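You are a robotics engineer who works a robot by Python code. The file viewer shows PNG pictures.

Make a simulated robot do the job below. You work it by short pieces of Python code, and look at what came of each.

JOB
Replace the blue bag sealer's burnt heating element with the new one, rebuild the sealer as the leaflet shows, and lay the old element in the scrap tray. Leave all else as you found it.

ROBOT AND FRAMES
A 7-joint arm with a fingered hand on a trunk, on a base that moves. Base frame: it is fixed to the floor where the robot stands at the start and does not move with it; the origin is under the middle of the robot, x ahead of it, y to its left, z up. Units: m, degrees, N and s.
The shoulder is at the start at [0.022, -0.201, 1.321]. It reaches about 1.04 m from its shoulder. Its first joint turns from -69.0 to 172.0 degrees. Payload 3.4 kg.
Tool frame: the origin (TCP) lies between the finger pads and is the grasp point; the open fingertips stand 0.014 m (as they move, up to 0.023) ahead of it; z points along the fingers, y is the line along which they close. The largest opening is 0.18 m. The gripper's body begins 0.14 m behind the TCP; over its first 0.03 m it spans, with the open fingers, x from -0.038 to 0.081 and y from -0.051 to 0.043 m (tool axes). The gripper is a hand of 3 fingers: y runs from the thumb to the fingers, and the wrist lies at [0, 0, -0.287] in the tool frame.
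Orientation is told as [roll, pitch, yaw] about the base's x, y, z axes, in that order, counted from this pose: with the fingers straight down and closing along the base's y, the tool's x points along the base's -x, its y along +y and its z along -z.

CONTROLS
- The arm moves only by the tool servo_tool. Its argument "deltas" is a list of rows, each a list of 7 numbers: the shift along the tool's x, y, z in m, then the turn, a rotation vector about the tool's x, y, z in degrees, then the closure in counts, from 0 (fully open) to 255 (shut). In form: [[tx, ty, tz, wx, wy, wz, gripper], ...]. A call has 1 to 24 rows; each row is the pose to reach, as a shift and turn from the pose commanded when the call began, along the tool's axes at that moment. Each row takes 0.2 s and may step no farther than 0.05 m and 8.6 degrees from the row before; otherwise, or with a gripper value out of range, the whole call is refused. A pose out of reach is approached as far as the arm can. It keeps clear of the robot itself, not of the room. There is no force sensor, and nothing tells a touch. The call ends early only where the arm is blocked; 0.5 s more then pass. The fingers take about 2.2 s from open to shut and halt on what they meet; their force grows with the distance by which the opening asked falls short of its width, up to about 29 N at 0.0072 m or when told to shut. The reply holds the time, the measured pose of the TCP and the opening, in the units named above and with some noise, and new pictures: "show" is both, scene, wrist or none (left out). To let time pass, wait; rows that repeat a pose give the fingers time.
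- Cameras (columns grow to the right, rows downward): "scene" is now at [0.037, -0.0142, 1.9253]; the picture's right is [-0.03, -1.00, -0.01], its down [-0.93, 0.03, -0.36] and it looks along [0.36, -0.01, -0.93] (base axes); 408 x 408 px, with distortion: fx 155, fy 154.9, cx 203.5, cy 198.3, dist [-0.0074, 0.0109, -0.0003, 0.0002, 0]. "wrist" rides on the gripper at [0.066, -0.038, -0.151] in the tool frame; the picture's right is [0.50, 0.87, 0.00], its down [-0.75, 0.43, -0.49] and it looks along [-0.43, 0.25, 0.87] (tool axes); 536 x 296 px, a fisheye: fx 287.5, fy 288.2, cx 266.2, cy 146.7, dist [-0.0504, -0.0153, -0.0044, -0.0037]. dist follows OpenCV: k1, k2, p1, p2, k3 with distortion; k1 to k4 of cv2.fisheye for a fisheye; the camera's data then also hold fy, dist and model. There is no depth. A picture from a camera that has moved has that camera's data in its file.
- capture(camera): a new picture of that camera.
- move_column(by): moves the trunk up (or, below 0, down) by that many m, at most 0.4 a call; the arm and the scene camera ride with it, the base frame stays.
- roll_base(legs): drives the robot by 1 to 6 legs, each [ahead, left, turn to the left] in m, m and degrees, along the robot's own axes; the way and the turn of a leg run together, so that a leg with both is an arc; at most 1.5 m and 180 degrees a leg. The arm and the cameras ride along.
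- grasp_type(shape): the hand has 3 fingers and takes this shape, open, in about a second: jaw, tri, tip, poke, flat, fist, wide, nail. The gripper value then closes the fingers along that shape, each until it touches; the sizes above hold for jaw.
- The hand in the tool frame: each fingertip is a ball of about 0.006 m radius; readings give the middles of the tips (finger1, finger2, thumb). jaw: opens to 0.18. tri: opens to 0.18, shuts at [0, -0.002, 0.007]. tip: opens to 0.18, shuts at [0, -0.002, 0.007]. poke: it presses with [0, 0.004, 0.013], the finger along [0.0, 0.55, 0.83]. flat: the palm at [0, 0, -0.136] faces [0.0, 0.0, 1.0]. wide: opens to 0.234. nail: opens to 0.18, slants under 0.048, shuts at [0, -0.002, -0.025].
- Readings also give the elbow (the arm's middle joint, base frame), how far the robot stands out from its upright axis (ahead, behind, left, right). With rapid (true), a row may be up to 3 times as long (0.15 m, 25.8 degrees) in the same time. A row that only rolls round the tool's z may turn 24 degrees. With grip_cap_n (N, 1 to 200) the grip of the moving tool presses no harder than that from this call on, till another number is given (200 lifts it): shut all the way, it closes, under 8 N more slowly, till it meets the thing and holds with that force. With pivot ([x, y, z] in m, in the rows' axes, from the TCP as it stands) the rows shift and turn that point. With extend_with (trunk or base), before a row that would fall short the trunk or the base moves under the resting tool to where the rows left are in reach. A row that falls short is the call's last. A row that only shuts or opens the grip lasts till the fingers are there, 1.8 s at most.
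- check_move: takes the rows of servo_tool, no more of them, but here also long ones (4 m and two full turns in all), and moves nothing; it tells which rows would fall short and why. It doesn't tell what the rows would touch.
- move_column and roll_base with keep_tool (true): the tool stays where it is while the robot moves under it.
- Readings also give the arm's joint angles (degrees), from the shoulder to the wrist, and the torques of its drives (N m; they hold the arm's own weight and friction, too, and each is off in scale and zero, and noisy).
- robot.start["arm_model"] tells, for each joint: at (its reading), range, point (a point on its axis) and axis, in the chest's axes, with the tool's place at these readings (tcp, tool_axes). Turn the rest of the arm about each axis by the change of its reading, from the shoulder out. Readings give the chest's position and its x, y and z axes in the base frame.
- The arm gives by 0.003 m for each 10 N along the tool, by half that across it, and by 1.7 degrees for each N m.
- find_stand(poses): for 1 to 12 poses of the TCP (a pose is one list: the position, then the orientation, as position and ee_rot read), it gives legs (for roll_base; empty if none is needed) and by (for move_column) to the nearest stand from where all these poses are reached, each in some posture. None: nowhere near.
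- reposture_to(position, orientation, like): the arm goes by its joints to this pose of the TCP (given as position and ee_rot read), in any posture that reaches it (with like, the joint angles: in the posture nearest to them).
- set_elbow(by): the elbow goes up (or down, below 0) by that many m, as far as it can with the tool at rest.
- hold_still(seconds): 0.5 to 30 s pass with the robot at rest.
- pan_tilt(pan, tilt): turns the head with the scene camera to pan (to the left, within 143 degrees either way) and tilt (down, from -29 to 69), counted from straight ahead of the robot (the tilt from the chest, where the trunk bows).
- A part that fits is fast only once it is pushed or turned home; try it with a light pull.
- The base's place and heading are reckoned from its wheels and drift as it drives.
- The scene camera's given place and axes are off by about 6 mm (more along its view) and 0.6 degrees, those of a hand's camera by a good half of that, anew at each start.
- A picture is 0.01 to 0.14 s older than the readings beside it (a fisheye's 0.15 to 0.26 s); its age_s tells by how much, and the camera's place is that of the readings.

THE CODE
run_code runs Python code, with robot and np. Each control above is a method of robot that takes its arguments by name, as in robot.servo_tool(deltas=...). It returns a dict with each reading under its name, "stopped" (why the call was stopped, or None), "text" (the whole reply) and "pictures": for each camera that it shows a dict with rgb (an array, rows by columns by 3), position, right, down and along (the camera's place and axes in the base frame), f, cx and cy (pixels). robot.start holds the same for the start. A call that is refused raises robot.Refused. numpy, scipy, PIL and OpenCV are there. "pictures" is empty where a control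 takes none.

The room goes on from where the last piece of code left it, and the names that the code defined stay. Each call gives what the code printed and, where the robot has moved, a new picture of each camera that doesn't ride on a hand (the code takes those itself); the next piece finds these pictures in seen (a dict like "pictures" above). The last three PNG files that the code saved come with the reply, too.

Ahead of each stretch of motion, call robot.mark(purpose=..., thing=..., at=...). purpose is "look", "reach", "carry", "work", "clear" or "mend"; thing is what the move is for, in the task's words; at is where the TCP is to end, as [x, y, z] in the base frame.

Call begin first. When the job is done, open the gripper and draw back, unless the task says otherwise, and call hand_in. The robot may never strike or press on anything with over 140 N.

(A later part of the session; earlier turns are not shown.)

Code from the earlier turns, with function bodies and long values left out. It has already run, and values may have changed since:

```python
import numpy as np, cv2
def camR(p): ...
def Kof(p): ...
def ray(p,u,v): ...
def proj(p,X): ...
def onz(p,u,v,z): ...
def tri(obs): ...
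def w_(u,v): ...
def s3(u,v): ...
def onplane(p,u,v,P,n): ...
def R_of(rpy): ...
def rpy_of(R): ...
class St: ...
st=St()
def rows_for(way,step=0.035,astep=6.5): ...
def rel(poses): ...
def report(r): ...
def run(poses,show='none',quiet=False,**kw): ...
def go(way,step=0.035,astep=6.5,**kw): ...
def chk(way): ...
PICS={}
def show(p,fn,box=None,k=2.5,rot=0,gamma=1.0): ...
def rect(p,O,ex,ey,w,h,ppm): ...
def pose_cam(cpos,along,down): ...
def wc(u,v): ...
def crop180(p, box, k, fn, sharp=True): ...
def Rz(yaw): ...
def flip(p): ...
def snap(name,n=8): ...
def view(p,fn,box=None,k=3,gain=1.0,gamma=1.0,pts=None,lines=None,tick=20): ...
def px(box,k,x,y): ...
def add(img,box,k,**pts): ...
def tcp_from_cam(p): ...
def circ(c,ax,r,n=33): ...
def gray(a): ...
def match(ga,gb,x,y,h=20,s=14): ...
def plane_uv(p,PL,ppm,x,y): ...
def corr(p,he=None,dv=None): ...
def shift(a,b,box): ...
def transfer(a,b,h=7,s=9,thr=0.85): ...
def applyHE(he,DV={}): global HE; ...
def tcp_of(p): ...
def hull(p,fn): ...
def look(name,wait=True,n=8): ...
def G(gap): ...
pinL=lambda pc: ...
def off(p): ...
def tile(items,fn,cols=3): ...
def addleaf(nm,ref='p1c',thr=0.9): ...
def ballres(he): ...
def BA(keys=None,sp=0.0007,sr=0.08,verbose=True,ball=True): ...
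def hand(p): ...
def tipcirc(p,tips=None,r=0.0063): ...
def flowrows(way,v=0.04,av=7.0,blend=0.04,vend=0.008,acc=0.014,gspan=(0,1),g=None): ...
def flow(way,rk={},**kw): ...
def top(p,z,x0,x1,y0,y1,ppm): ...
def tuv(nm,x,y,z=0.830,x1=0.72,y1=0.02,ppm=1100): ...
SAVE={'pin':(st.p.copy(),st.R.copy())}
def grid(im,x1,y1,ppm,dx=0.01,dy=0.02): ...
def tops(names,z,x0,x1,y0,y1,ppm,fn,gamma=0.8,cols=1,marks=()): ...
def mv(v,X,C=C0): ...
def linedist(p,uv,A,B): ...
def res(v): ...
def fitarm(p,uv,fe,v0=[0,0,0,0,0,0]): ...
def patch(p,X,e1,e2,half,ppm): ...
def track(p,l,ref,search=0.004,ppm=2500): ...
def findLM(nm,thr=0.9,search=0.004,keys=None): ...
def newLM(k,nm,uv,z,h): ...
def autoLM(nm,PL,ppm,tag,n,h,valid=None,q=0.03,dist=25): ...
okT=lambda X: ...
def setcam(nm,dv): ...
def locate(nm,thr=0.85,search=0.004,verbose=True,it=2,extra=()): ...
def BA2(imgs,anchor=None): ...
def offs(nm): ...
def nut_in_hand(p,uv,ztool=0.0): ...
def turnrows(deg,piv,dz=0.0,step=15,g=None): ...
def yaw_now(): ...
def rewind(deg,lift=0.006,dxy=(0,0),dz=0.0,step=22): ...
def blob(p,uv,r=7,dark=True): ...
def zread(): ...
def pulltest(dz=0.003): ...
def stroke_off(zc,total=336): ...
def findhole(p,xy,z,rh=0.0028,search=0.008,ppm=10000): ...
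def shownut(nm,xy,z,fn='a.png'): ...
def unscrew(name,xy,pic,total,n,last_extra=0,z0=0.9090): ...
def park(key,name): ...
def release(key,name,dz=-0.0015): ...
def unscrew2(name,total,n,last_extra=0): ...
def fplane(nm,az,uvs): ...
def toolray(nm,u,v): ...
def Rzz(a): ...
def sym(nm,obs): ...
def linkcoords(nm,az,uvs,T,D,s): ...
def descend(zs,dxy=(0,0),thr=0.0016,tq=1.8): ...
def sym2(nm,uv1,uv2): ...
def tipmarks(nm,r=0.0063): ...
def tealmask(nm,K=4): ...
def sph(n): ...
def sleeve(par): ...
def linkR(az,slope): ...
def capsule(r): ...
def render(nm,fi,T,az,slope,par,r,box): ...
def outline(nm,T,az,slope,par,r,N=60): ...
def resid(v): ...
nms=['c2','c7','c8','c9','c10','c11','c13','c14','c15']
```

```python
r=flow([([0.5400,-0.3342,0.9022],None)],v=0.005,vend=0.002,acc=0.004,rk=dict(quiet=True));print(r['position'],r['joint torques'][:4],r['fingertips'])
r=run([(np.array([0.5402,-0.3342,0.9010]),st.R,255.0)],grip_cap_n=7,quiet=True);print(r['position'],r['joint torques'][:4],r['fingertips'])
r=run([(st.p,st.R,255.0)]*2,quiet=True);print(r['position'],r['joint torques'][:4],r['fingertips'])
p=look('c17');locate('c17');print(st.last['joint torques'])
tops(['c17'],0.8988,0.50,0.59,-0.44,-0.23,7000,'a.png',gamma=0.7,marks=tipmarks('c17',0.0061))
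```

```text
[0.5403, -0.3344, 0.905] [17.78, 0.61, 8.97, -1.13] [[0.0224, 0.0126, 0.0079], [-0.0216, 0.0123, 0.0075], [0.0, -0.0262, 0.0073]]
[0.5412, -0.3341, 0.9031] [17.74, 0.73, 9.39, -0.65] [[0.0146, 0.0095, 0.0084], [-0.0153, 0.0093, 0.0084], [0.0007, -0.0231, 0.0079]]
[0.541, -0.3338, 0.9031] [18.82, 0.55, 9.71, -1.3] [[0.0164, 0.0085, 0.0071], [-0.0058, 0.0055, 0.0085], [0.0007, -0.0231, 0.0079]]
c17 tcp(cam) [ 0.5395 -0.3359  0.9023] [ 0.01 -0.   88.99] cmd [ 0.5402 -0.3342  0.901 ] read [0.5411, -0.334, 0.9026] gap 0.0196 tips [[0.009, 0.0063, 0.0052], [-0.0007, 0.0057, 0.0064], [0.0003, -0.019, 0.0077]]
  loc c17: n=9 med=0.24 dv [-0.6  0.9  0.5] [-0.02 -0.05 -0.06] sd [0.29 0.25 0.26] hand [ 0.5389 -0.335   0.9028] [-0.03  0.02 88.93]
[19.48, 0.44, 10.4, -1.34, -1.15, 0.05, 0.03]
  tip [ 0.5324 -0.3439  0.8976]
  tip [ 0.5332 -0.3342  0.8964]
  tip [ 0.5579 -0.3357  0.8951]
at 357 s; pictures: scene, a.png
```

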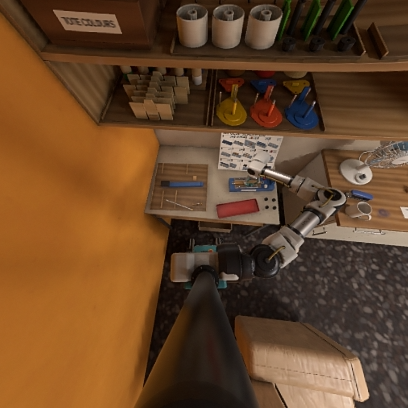

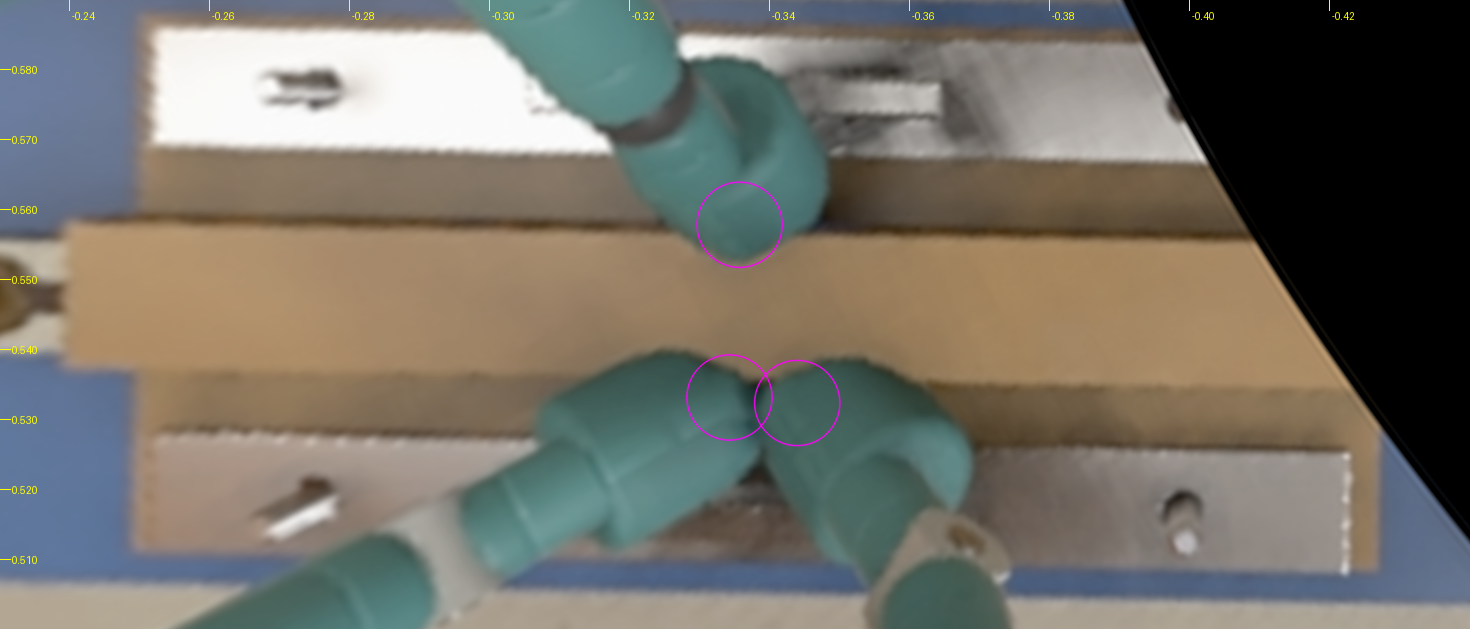

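```python
robot.mark(purpose='carry',thing='cloth with both clamp strips on it',at=[0.55,-0.115,0.847])
r=run([(np.array([0.5402,-0.3342,z]),st.R,255.0) for z in(0.9035,0.906,0.9085)],grip_cap_n=5);print(r['joint torques'][:4],r['fingertips'])
p=look('c18');locate('c18');print(st.last['joint torques'])
tile([('c17',(130,20,420,296),3.1,dict(gamma=0.7)),('c18',(130,20,420,296),3.1,dict(gamma=0.7))],'a.png',cols=2)
```

```text
t 358.3 pos [0.538, -0.3338, 0.9084] rot [0.1, -0.1, 88.9] gap 0.0187 stopped None | err mm [-2.2  0.4 -0.1] elbow [0.238, -0.5174, 1.3068] q [88.8, 60.1, -106.7, 108.2, 83.2, -73.2, -129.6]
[20.48, 0.57, 11.19, -0.26] [[0.01, 0.0058, 0.0062], [-0.0011, 0.0053, 0.0064], [-0.0009, -0.0198, 0.0069]]
c18 tcp(cam) [ 0.5388 -0.3347  0.9091] [ 0.12  0.01 88.87] cmd [ 0.5402 -0.3342  0.9085] read [0.5379, -0.3338, 0.9084] gap 0.0189 tips [[0.01, 0.0058, 0.0062], [-0.0011, 0.0053, 0.0064], [-0.0009, -0.0198, 0.0069]]
  loc c18: n=12 med=0.14 dv [-0.7  0.2 -0.2] [-0.03 -0.08  0.04] sd [0.3  0.23 0.2 ] hand [ 0.5381 -0.3345  0.9088] [ 0.04  0.04 88.91]
[20.19, -0.07, 11.07, -0.65, -1.18, 0.22, 0.0]
at 359 s; pictures: scene, a.png
```

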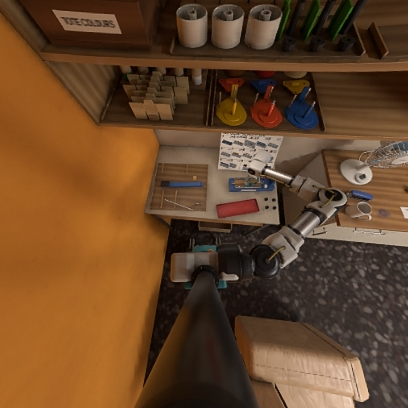

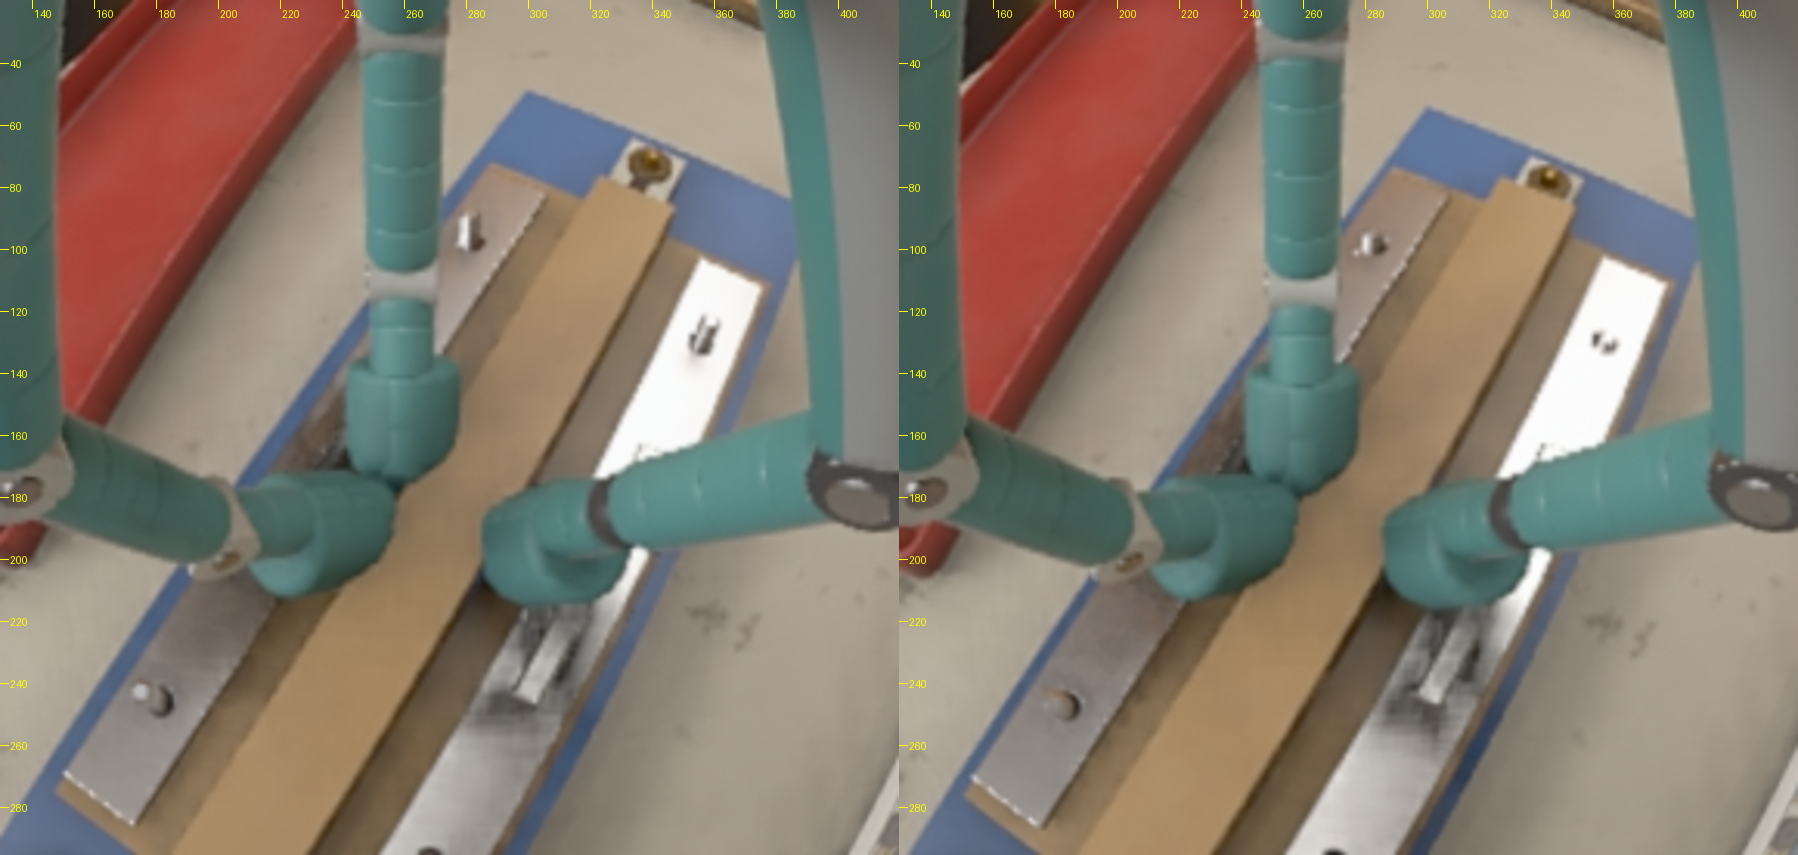

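```python
r=run([(np.array([0.5402,-0.3342,z]),st.R,255.0) for z in(0.911,0.914,0.918,0.924,0.931,0.935)]);print(r['joint torques'][:4],r['fingertips'])
p=look('c19',wait=False);locate('c19');print(st.last['joint torques'])
tile([('c18',(130,20,420,296),3.1,dict(gamma=0.7)),('c19',(130,20,420,296),3.1,dict(gamma=0.7))],'a.png',cols=2)
```

```text
t 360.5 pos [0.5407, -0.3329, 0.9367] rot [0.1, -0.1, 88.9] gap 0.0194 stopped None | err mm [0.5 1.3 1.7] elbow [0.2388, -0.5241, 1.3156] q [90.9, 60.8, -105.1, 109.2, 85.0, -76.2, -129.9]
[19.78, 0.13, 10.97, -0.71] [[0.0116, 0.006, 0.0062], [-0.0018, 0.0041, 0.0065], [0.0005, -0.021, 0.0074]]
c19 tcp(cam) [ 0.5399 -0.3339  0.936 ] [ 0.03 -0.01 88.95] cmd [ 0.5402 -0.3342  0.935 ] read [0.5407, -0.3329, 0.9367] gap 0.0194 tips [[0.0116, 0.006, 0.0062], [-0.0018, 0.0041, 0.0065], [0.0005, -0.021, 0.0074]]
  loc c19: n=14 med=0.13 dv [-0.6 -0.5 -1.9] [-0.06 -0.03 -0.  ] sd [0.33 0.26 0.2 ] hand [ 0.5394 -0.3344  0.9342] [ 0.    0.05 88.95]
[19.78, 0.13, 10.97, -0.71, -0.92, -0.1, -0.01]
at 360 s; pictures: scene, a.png
```

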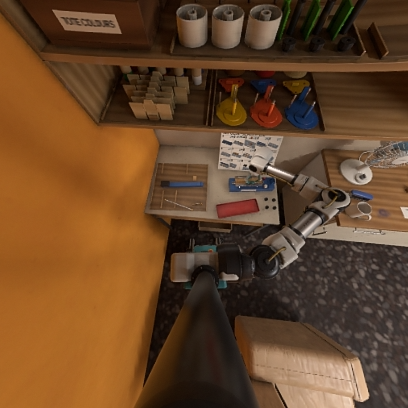

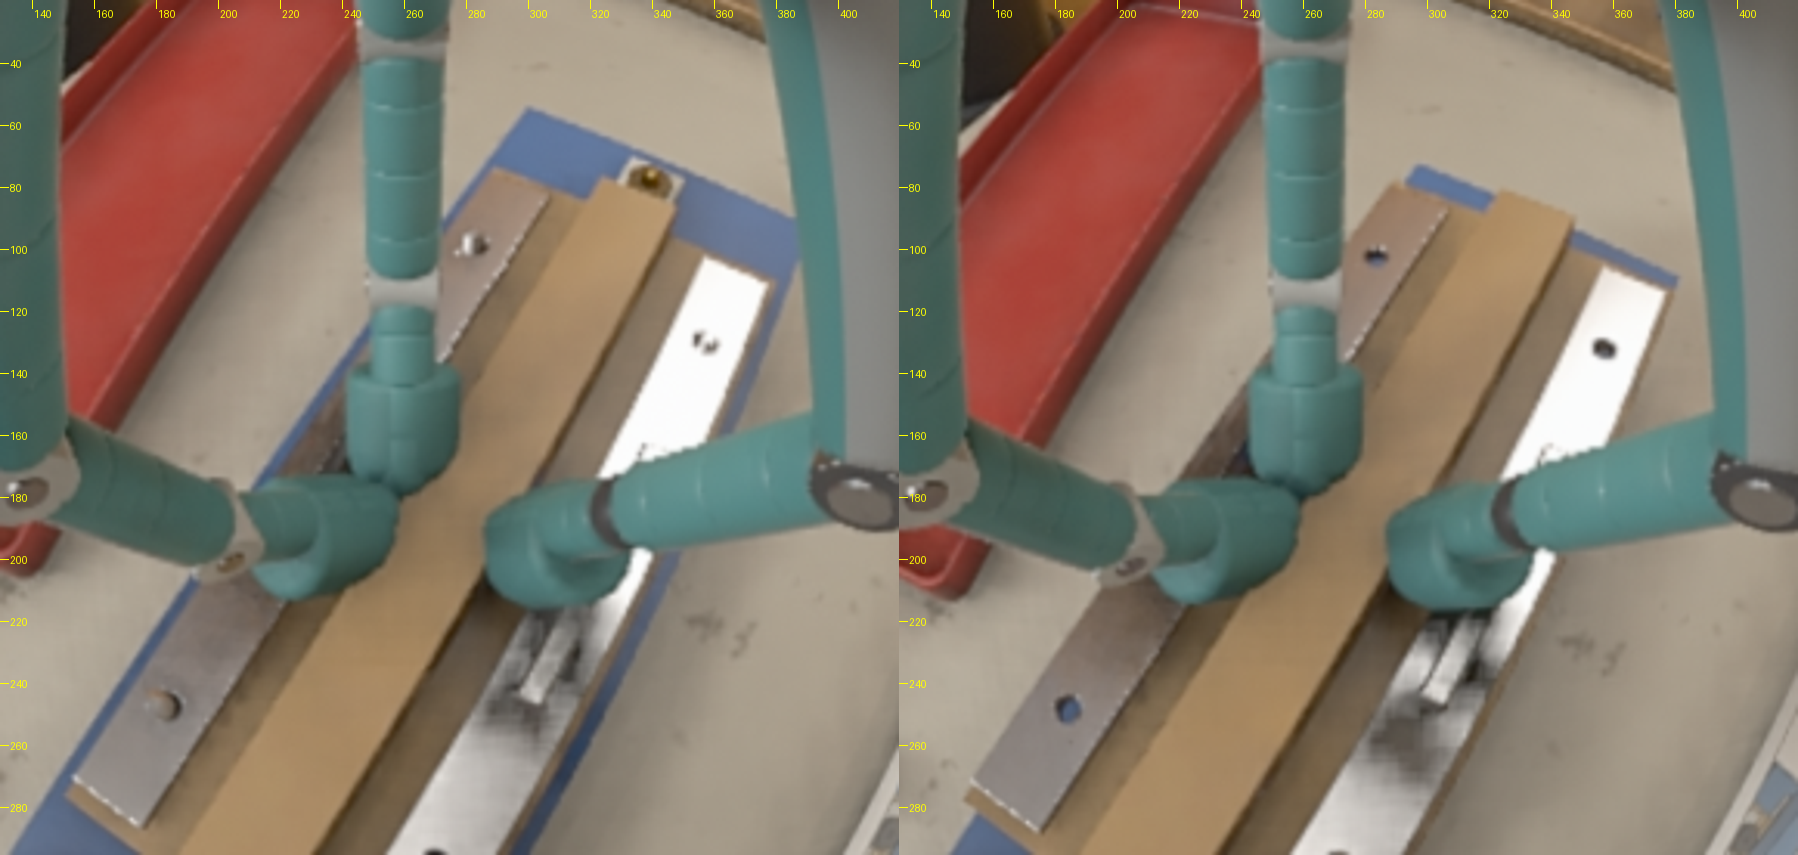

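```python
r=flow([([0.545,-0.22,0.942],Rz(52)),([0.55,-0.108,0.93],Rz(0)),([0.55,-0.108,0.852],Rz(0))],v=0.036,av=7.5,vend=0.004,acc=0.009,blend=0.025)
print(r['joint torques'][:4],r['fingertips'])
p=look('c20',wait=False);locate('c20')
view('c20','a.png',k=2.5,gamma=0.7)
```

```text
t 364.4 pos [0.5486, -0.107, 0.8542] rot [-0.1, 0.0, -0.2] gap 0.0188 stopped None | err mm [-1.4  1.   2.2] elbow [0.3539, -0.3937, 1.2603] q [81.5, 34.4, -106.0, 104.0, 76.9, -71.8, -17.0]
[23.06, 0.53, 10.11, -0.14] [[0.0116, 0.006, 0.0062], [-0.0018, 0.0041, 0.0065], [0.0005, -0.021, 0.0074]]
c20 tcp(cam) [ 0.5478 -0.1069  0.8532] [-0.04  0.05 -0.21] cmd [ 0.55  -0.108  0.852] read [0.5486, -0.107, 0.8542] gap 0.0188 tips [[0.0116, 0.006, 0.0062], [-0.0018, 0.0041, 0.0065], [0.0005, -0.021, 0.0074]]
  loc c20: n=3 med=0.14 dv [ 0.3 -1.3  2.8] [-0.07 -0.07 -0.03] sd [0.74 0.46 0.55] hand [ 0.5481 -0.1082  0.856 ] [-0.11 -0.03 -0.24]
at 364 s; pictures: scene, a.png
```

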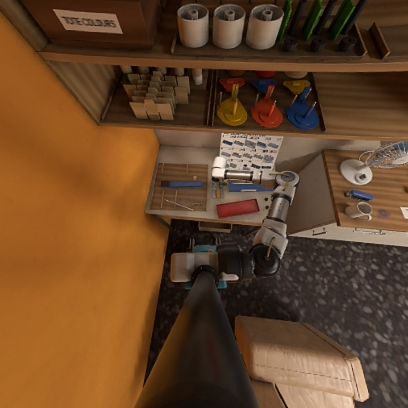

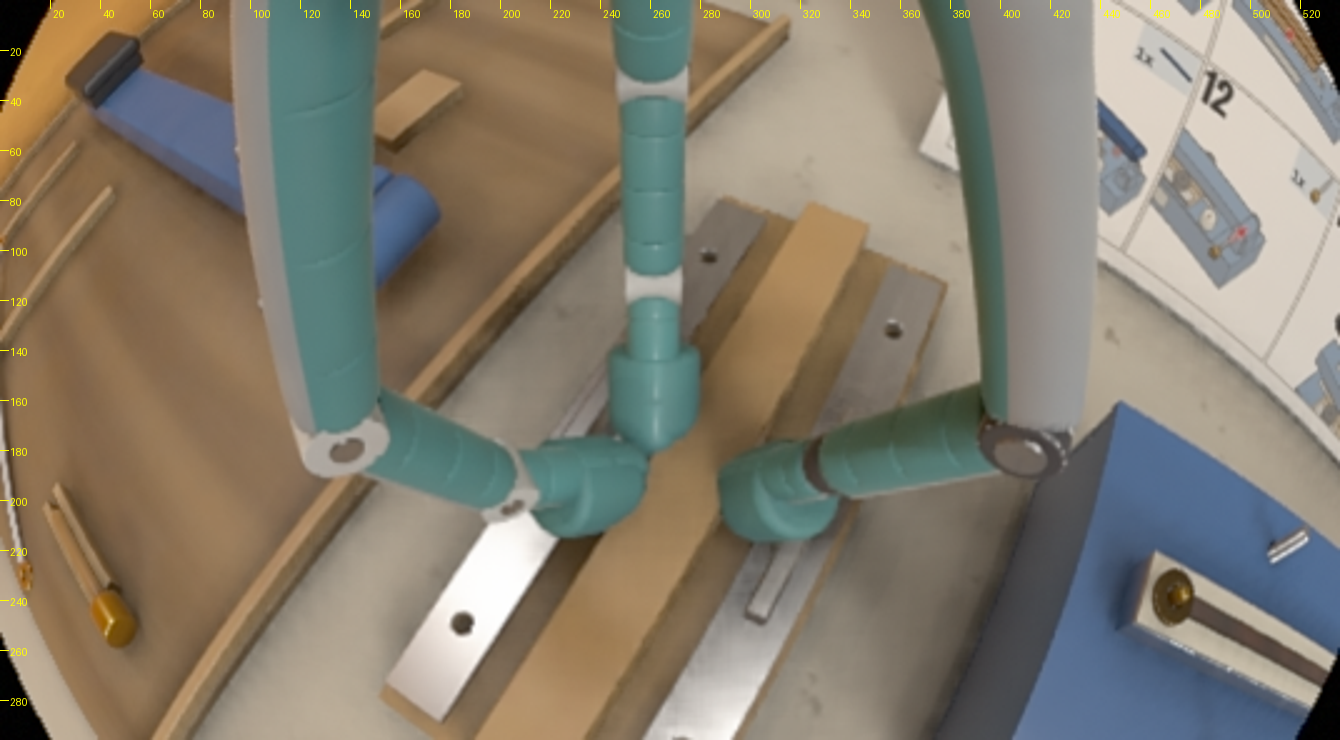

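```python
r=run([(np.array([0.55,-0.108,z]),st.R,255.0) for z in(0.849,0.8472,0.8462)]);print(r['joint torques'][:4],r['fingertips'])
robot.mark(purpose='clear',thing='cloth with both clamp strips on it',at=[0.55,-0.109,0.90])
r=run([(np.array([0.55,-0.1088,0.8468]),st.R,G(0.026)),(np.array([0.55,-0.1094,0.8475]),st.R,G(0.031)),(np.array([0.55,-0.1096,0.8480]),st.R,G(0.035))]);print(r['joint torques'][:4],r['fingertips'])
p=look('c21',wait=False);locate('c21')
tile([('c20',(130,60,420,296),3.1,dict(gamma=0.7)),('c21',(130,60,420,296),3.1,dict(gamma=0.7))],'a.png',cols=2)
```

```text
t 365.4 pos [0.5499, -0.1076, 0.8479] rot [0.0, -0.1, -0.2] gap 0.0188 stopped None | err mm [-0.1  0.4  1.7] elbow [0.3501, -0.3949, 1.2602] q [81.0, 34.3, -106.1, 103.4, 76.5, -71.4, -17.3]
[21.99, 0.03, 9.64, -0.29] [[0.0106, 0.0053, 0.0059], [-0.0012, 0.0041, 0.006], [0.0005, -0.021, 0.0074]]
t 367.1 pos [0.5509, -0.1093, 0.8478] rot [-0.1, -0.1, -0.2] gap 0.0347 stopped None | err mm [ 0.9  0.3 -0.2] elbow [0.3491, -0.3904, 1.2607] q [81.1, 34.4, -106.1, 103.4, 76.6, -71.5, -17.4]
[22.19, 0.48, 9.4, 0.04] [[0.0199, 0.0117, 0.0068], [-0.0209, 0.0118, 0.0075], [0.0, -0.0247, 0.0079]]
c21 tcp(cam) [ 0.5486 -0.1106  0.8476] [-0.07  0.02 -0.16] cmd [ 0.55   -0.1096  0.848 ] read [0.5509, -0.1093, 0.8478] gap 0.0347 tips [[0.0199, 0.0117, 0.0068], [-0.0209, 0.0118, 0.0075], [0.0, -0.0247, 0.0079]]
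  loc c21: n=5 med=1.04 dv [-2.4 -0.5  2.9] [0.09 0.   0.08] sd [0.25 0.22 0.32] hand [ 0.5463 -0.1111  0.8505] [ 0.02  0.02 -0.08]
at 367 s; pictures: scene, a.png
```

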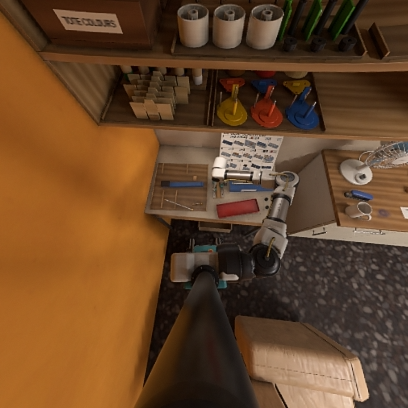

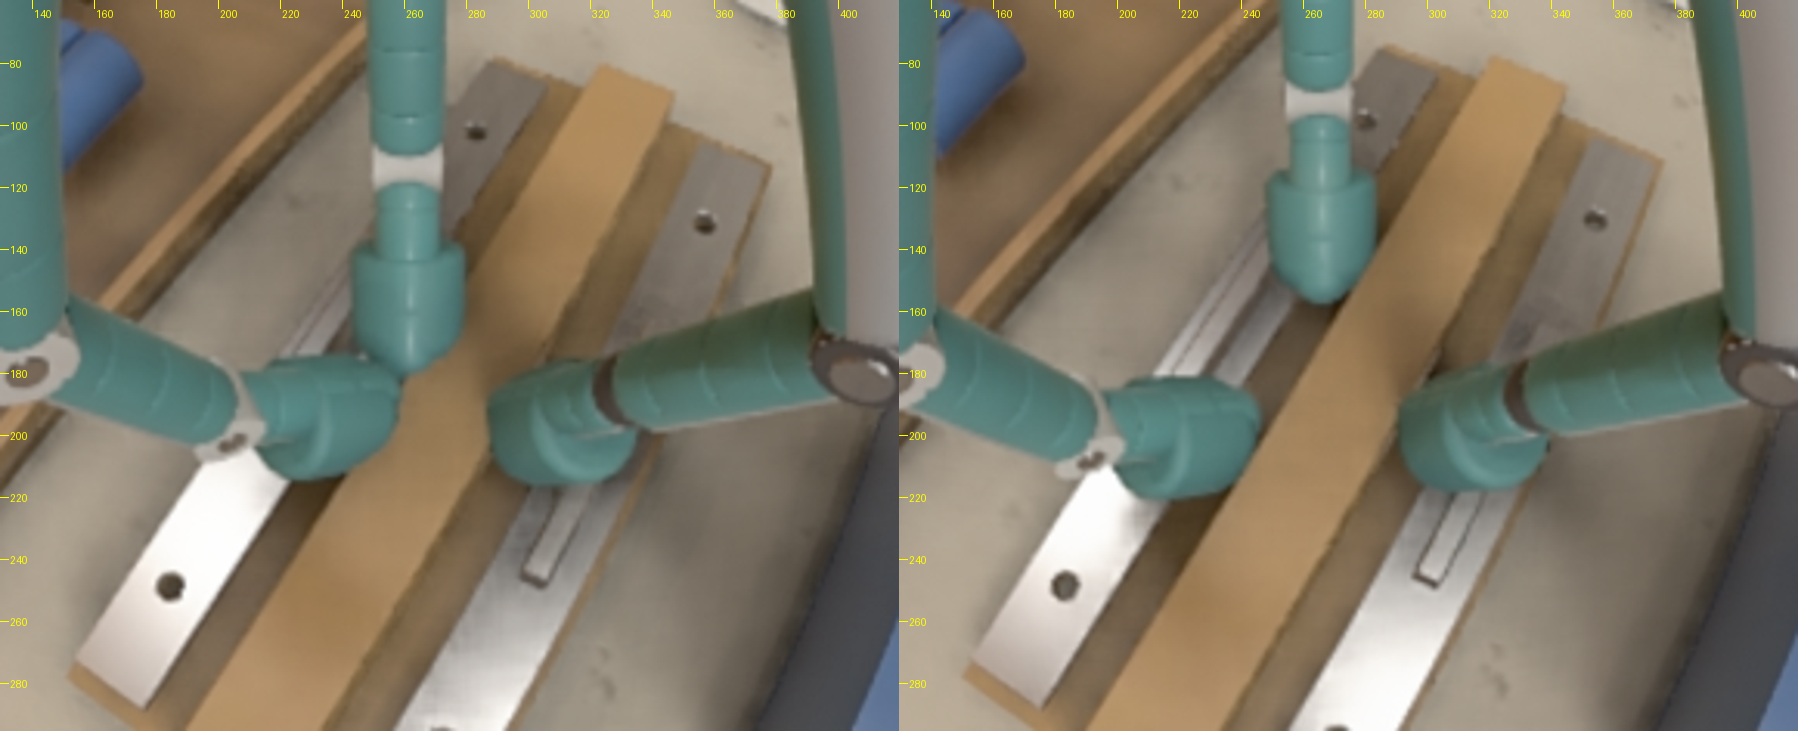

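```python
setcam('c21',np.zeros(6))
SAVE['stack_rest']=(st.p.copy(),st.R.copy(),st.g)
run([(st.p+[0,0,d],st.R,st.g) for d in(0.004,0.012)],quiet=True)
robot.mark(purpose='reach',thing='burnt heating element',at=[0.545,-0.335,0.88])
r=flow([([0.55,-0.112,0.93],None),([0.547,-0.22,0.955],Rz(40)),([0.543,-0.335,0.945],Rz(89))],v=0.04,av=8.0,vend=0.006,acc=0.014,blend=0.03)
p=look('e1');locate('e1')
view('e1','a.png',k=2.5,gamma=0.7)
tops(['e1'],0.8975,0.50,0.59,-0.46,-0.20,6500,'b.png',gamma=0.7)
```

```text
t 371.7 pos [0.5414, -0.3339, 0.9448] rot [-0.2, 0.2, 89.0] gap 0.037 stopped None | err mm [-1.6  1.1 -0.2] elbow [0.2372, -0.5223, 1.3183] q [89.9, 60.9, -103.3, 108.9, 84.8, -77.3, -130.2]
e1 tcp(cam) [ 0.5419 -0.3362  0.9454] [-0.08  0.28 88.98] cmd [ 0.543 -0.335  0.945] read [0.5427, -0.3345, 0.9453] gap 0.037 tips [[0.021, 0.0121, 0.0069], [-0.0209, 0.0118, 0.0075], [-0.0001, -0.0238, 0.0077]]
  loc e1: n=12 med=0.10 dv [-0.   0.1 -0.4] [ 0.03 -0.05  0.03] sd [0.35 0.28 0.21] hand [ 0.5419 -0.336   0.945 ] [-0.13  0.24 89.01]
at 372 s; pictures: scene, a.png, b.png
```

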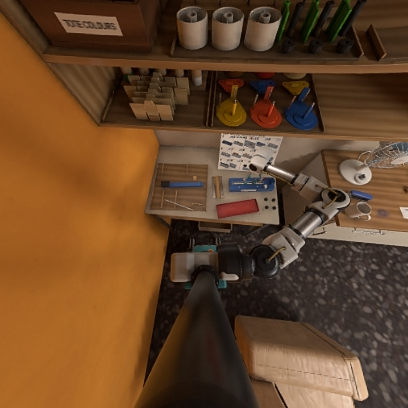

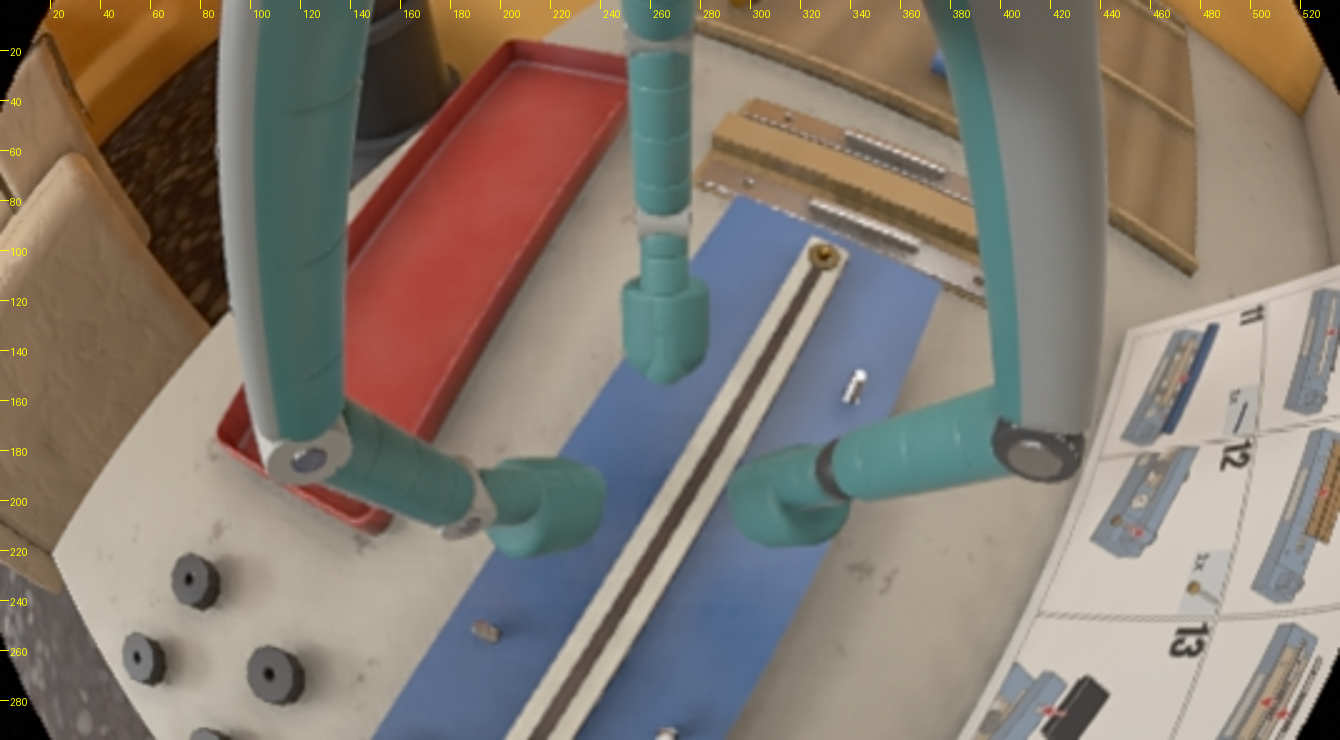

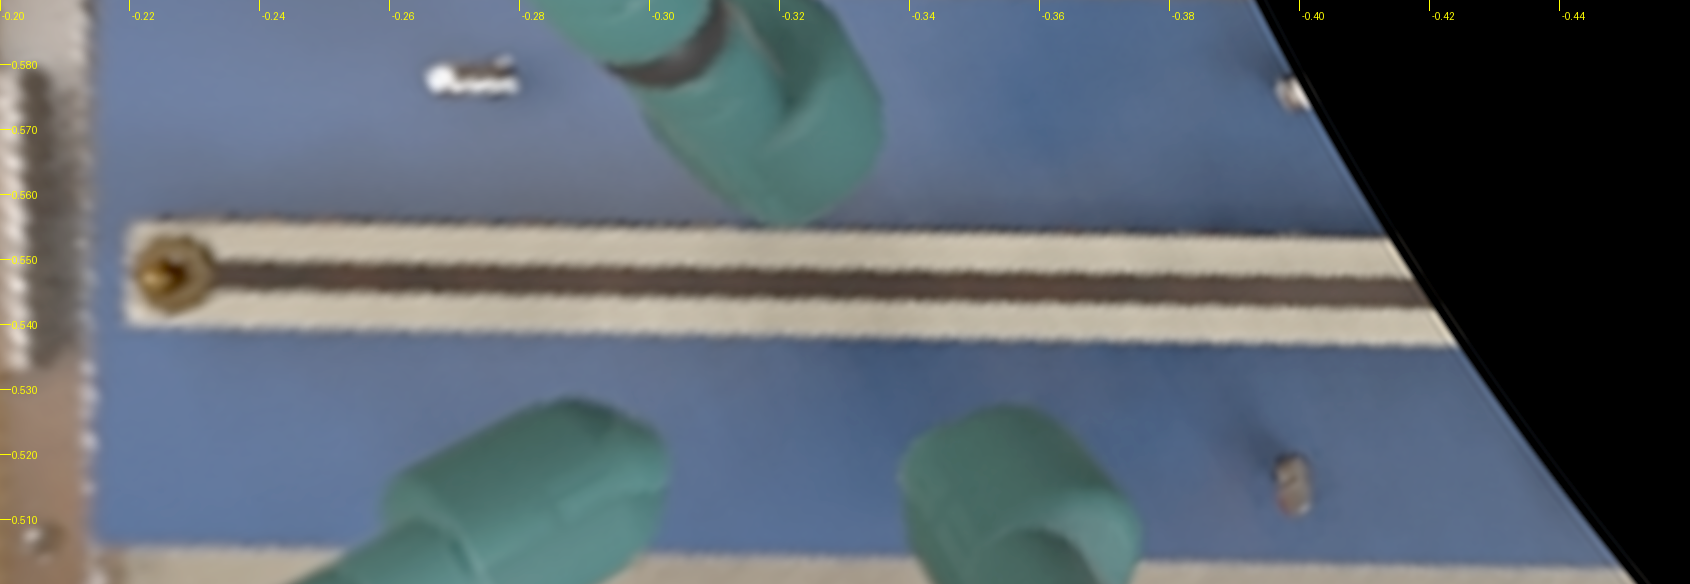

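```python
tile([('c20',(440,205,536,296),9,dict(gamma=0.7,tick=10)),('c21',(440,195,536,286),9,dict(gamma=0.7,tick=10))],'a.png',cols=2)
print(PICS['c20']['position'],PICS['c21']['position'])
tile([('n27',(205,225,265,285),10,dict(gamma=0.7,tick=10)),('n29',(425,255,485,296),10,dict(gamma=0.7,tick=10)),('c7',(275,10,335,70),10,dict(gamma=0.7,tick=10)),('c1',(125,255,185,296),10,dict(gamma=0.7,tick=10)),('e1',(300,75,360,135),10,dict(gamma=0.7,tick=10)),('c17',(310,45,370,105),10,dict(gamma=0.7,tick=10))],'b.png',cols=3)
tile([(k,(0,0,536,296),1.7,dict(gamma=0.7)) for k in['b1','b3','a13','a15']],'c.png',cols=2)
```

```text
[ 0.486  -0.1454  1.0139] [ 0.4867 -0.1479  1.0056]
at 372 s; pictures: a.png, b.png, c.png
```

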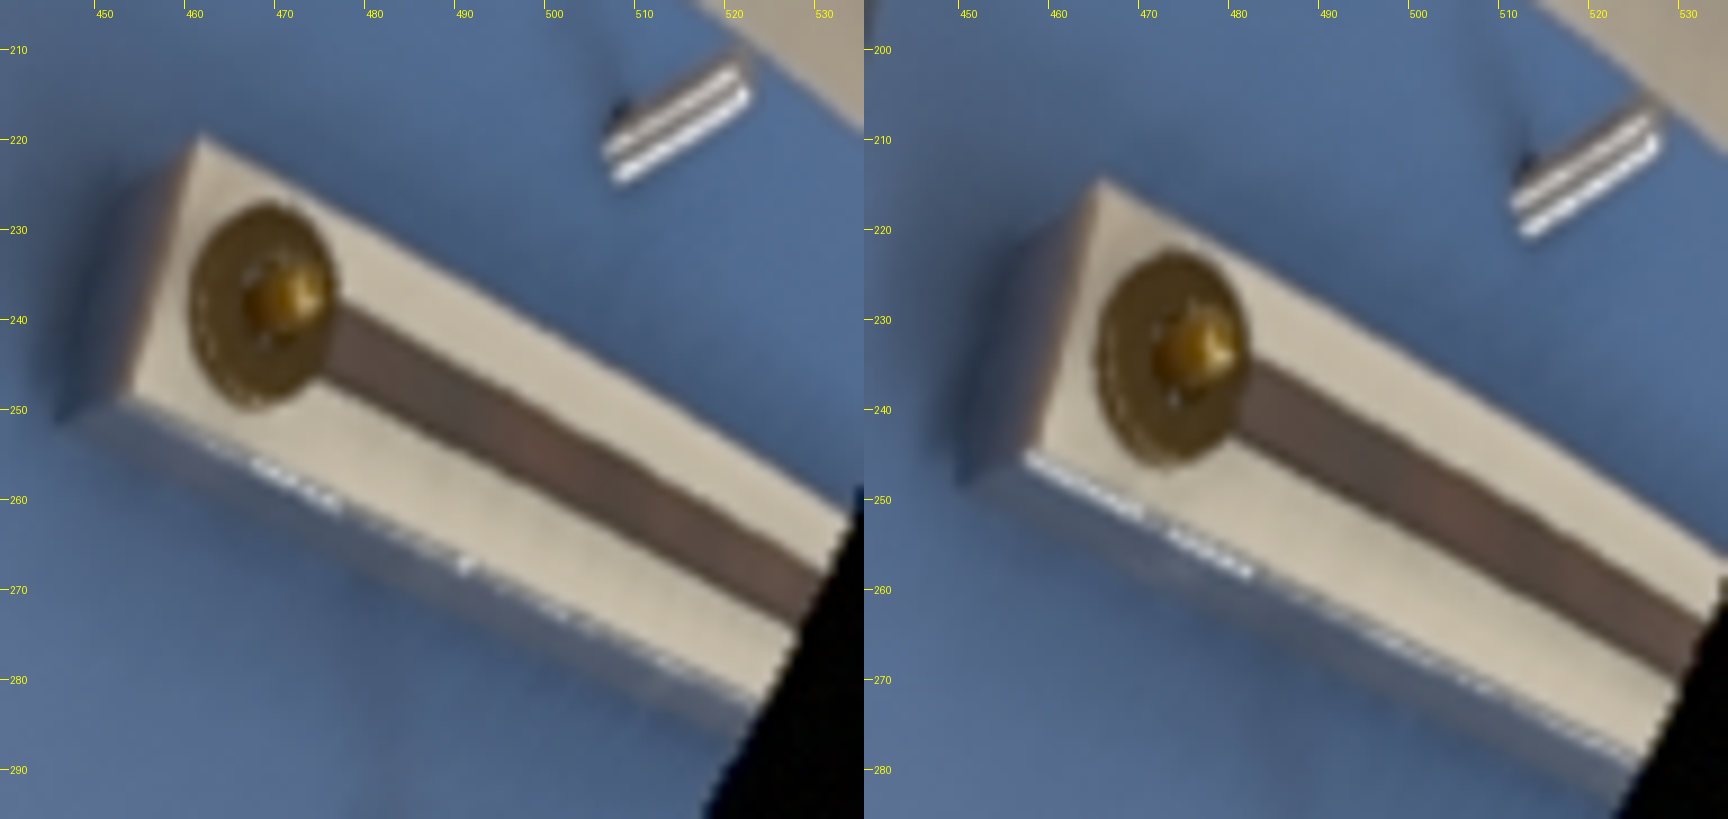

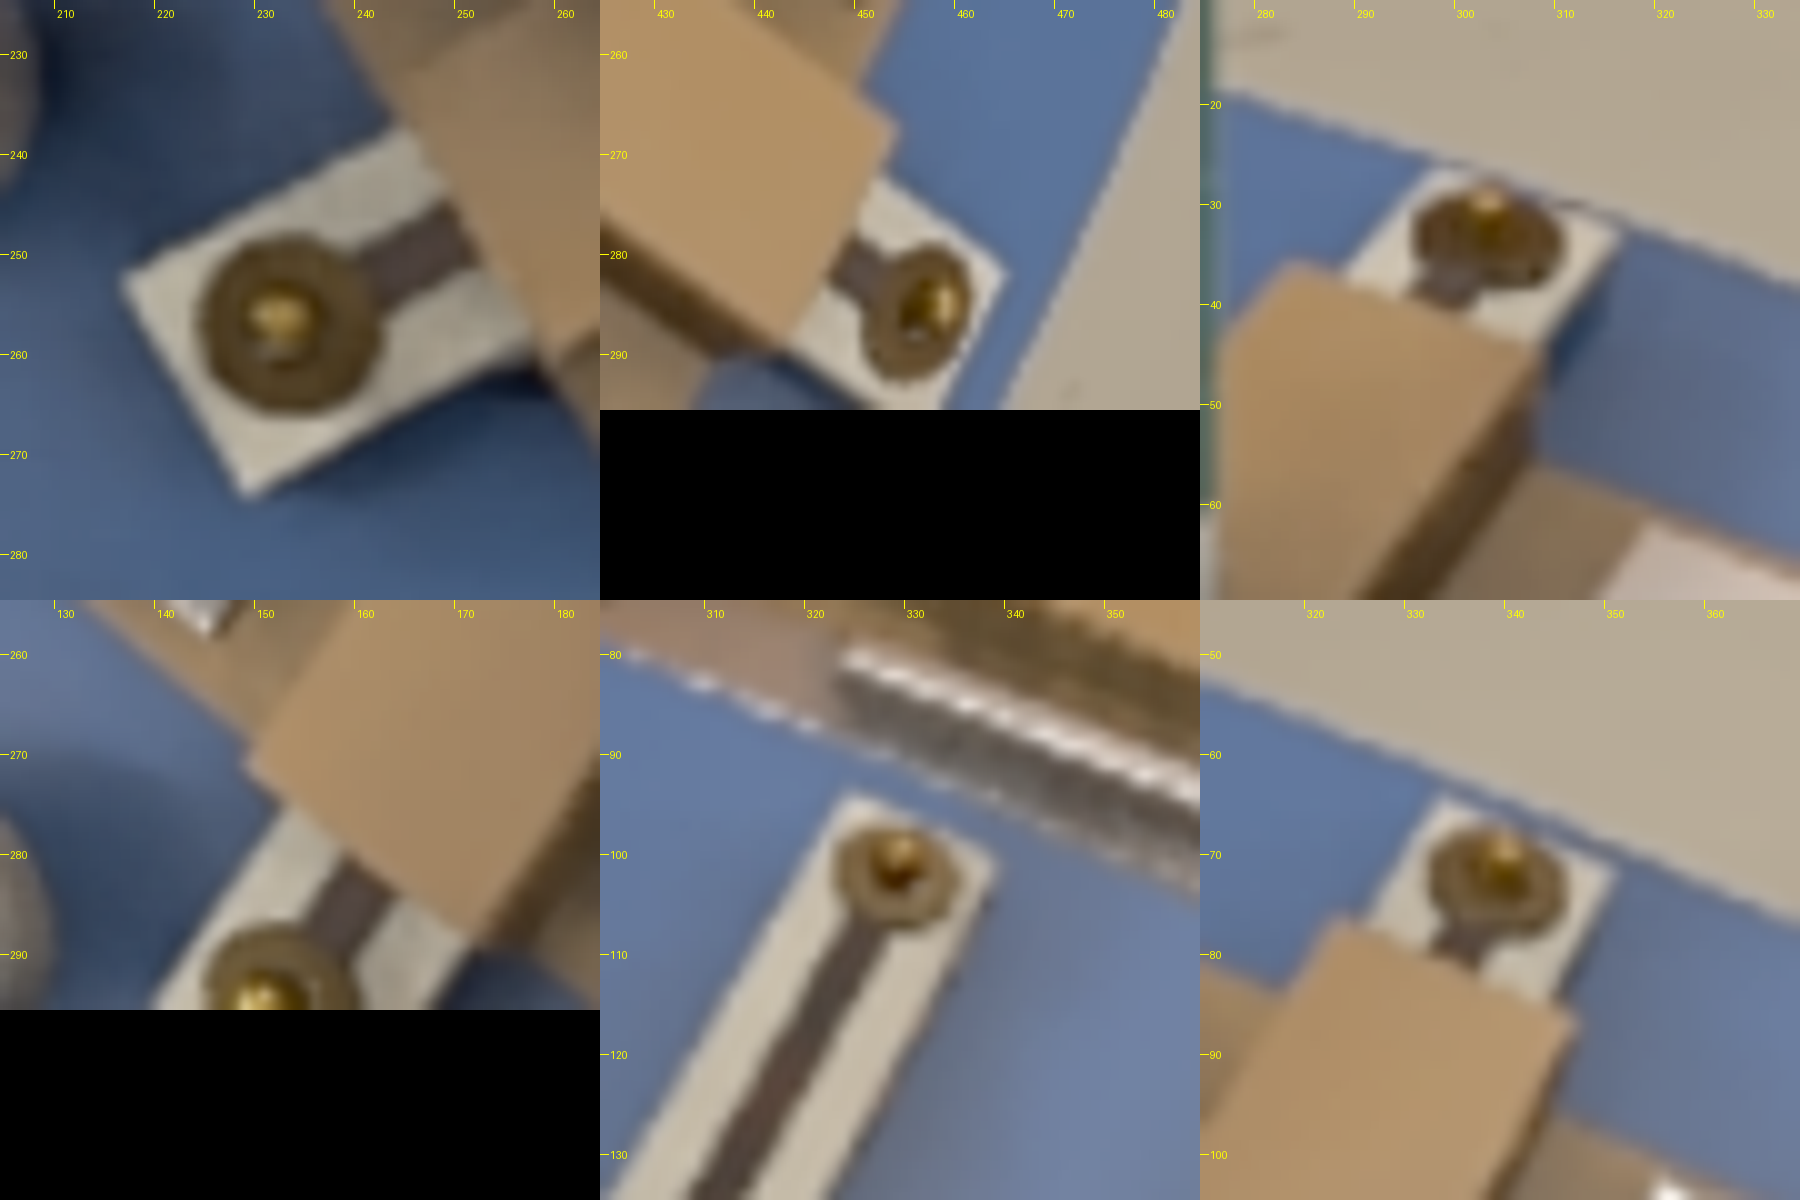

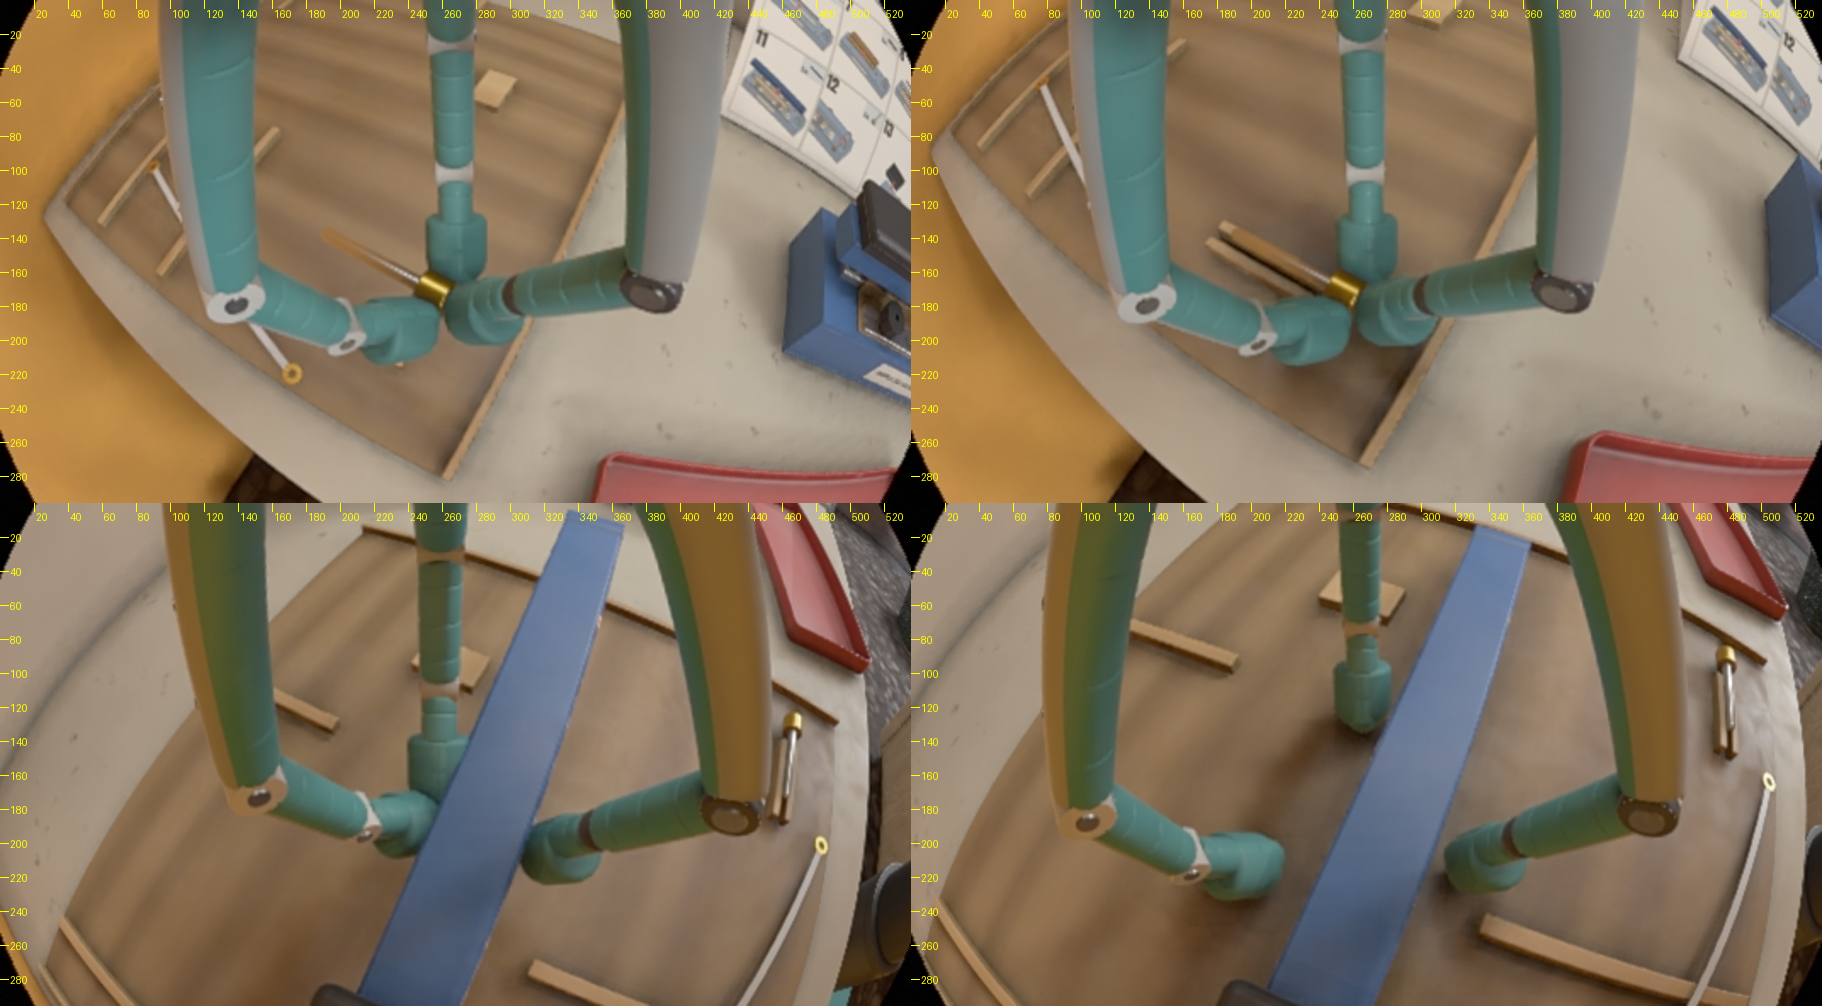

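```python
r=robot.grasp_type(shape='nail');st.last=r;st.g=0.0
g1=G(0.0085);o=offs('e1');print(o)
tgt=np.array([0.5464-0.0034,-0.3345,0])+[0.001,0.0005,0]
rows=[(np.array([tgt[0],tgt[1],0.945-0.0018*(i+1)]),Rz(89.1),g1*min(1,(i+1)/10)) for i in range(11)]
rows+=[(np.array([tgt[0],tgt[1],z]),Rz(89.1),g1) for z in(0.919,0.909,0.898,0.890,0.886,0.884)]
r=run(rows);print(r['joint torques'],r['fingertips'])
p=look('e2');locate('e2');print(st.last['joint torques'])
view('e2','a.png',(130,30,400,296),k=4.5,gamma=0.7,lines=tipcirc(PICS['e2']))
tops(['e2'],0.897,0.52,0.57,-0.375,-0.295,14000,'b.png',gamma=0.7,marks=tipmarks('e2',0.0061))
```

```text
[ 0.0011  0.001  -0.    ]
t 376.9 pos [0.544, -0.3331, 0.8846] rot [-0.2, 0.2, 88.9] gap 0.0086 stopped None | err mm [0.  0.9 0.6] elbow [0.2463, -0.5137, 1.2953] q [83.8, 58.8, -104.7, 105.7, 80.4, -71.7, -130.0]
[18.5, 1.03, 9.42, -0.64, -0.93, 0.09, 0.03] [[0.0093, 0.0047, -0.0242], [-0.0095, 0.0052, -0.0238], [0.0002, -0.0112, -0.0244]]
e2 tcp(cam) [ 0.5422 -0.3338  0.8838] [-0.09  0.19 88.93] cmd [ 0.544 -0.334  0.884] read [0.5439, -0.3329, 0.8843] gap 0.0086 tips [[0.0093, 0.0047, -0.0242], [-0.0095, 0.0052, -0.0238], [0.0002, -0.0112, -0.0244]]
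  loc e2: n=7 med=0.12 dv [ 0.9 -0.7  0. ] [-0.03 -0.05  0.03] sd [0.28 0.21 0.25] hand [ 0.5431 -0.3345  0.8838] [-0.14  0.22 88.96]
[18.91, 1.3, 9.49, -0.42, -0.81, -0.06, -0.01]
  tip [ 0.5382 -0.3436  0.908 ]
  tip [ 0.538  -0.3248  0.9076]
  tip [ 0.5542 -0.3348  0.9083]
at 377 s; pictures: scene, a.png, b.png
```

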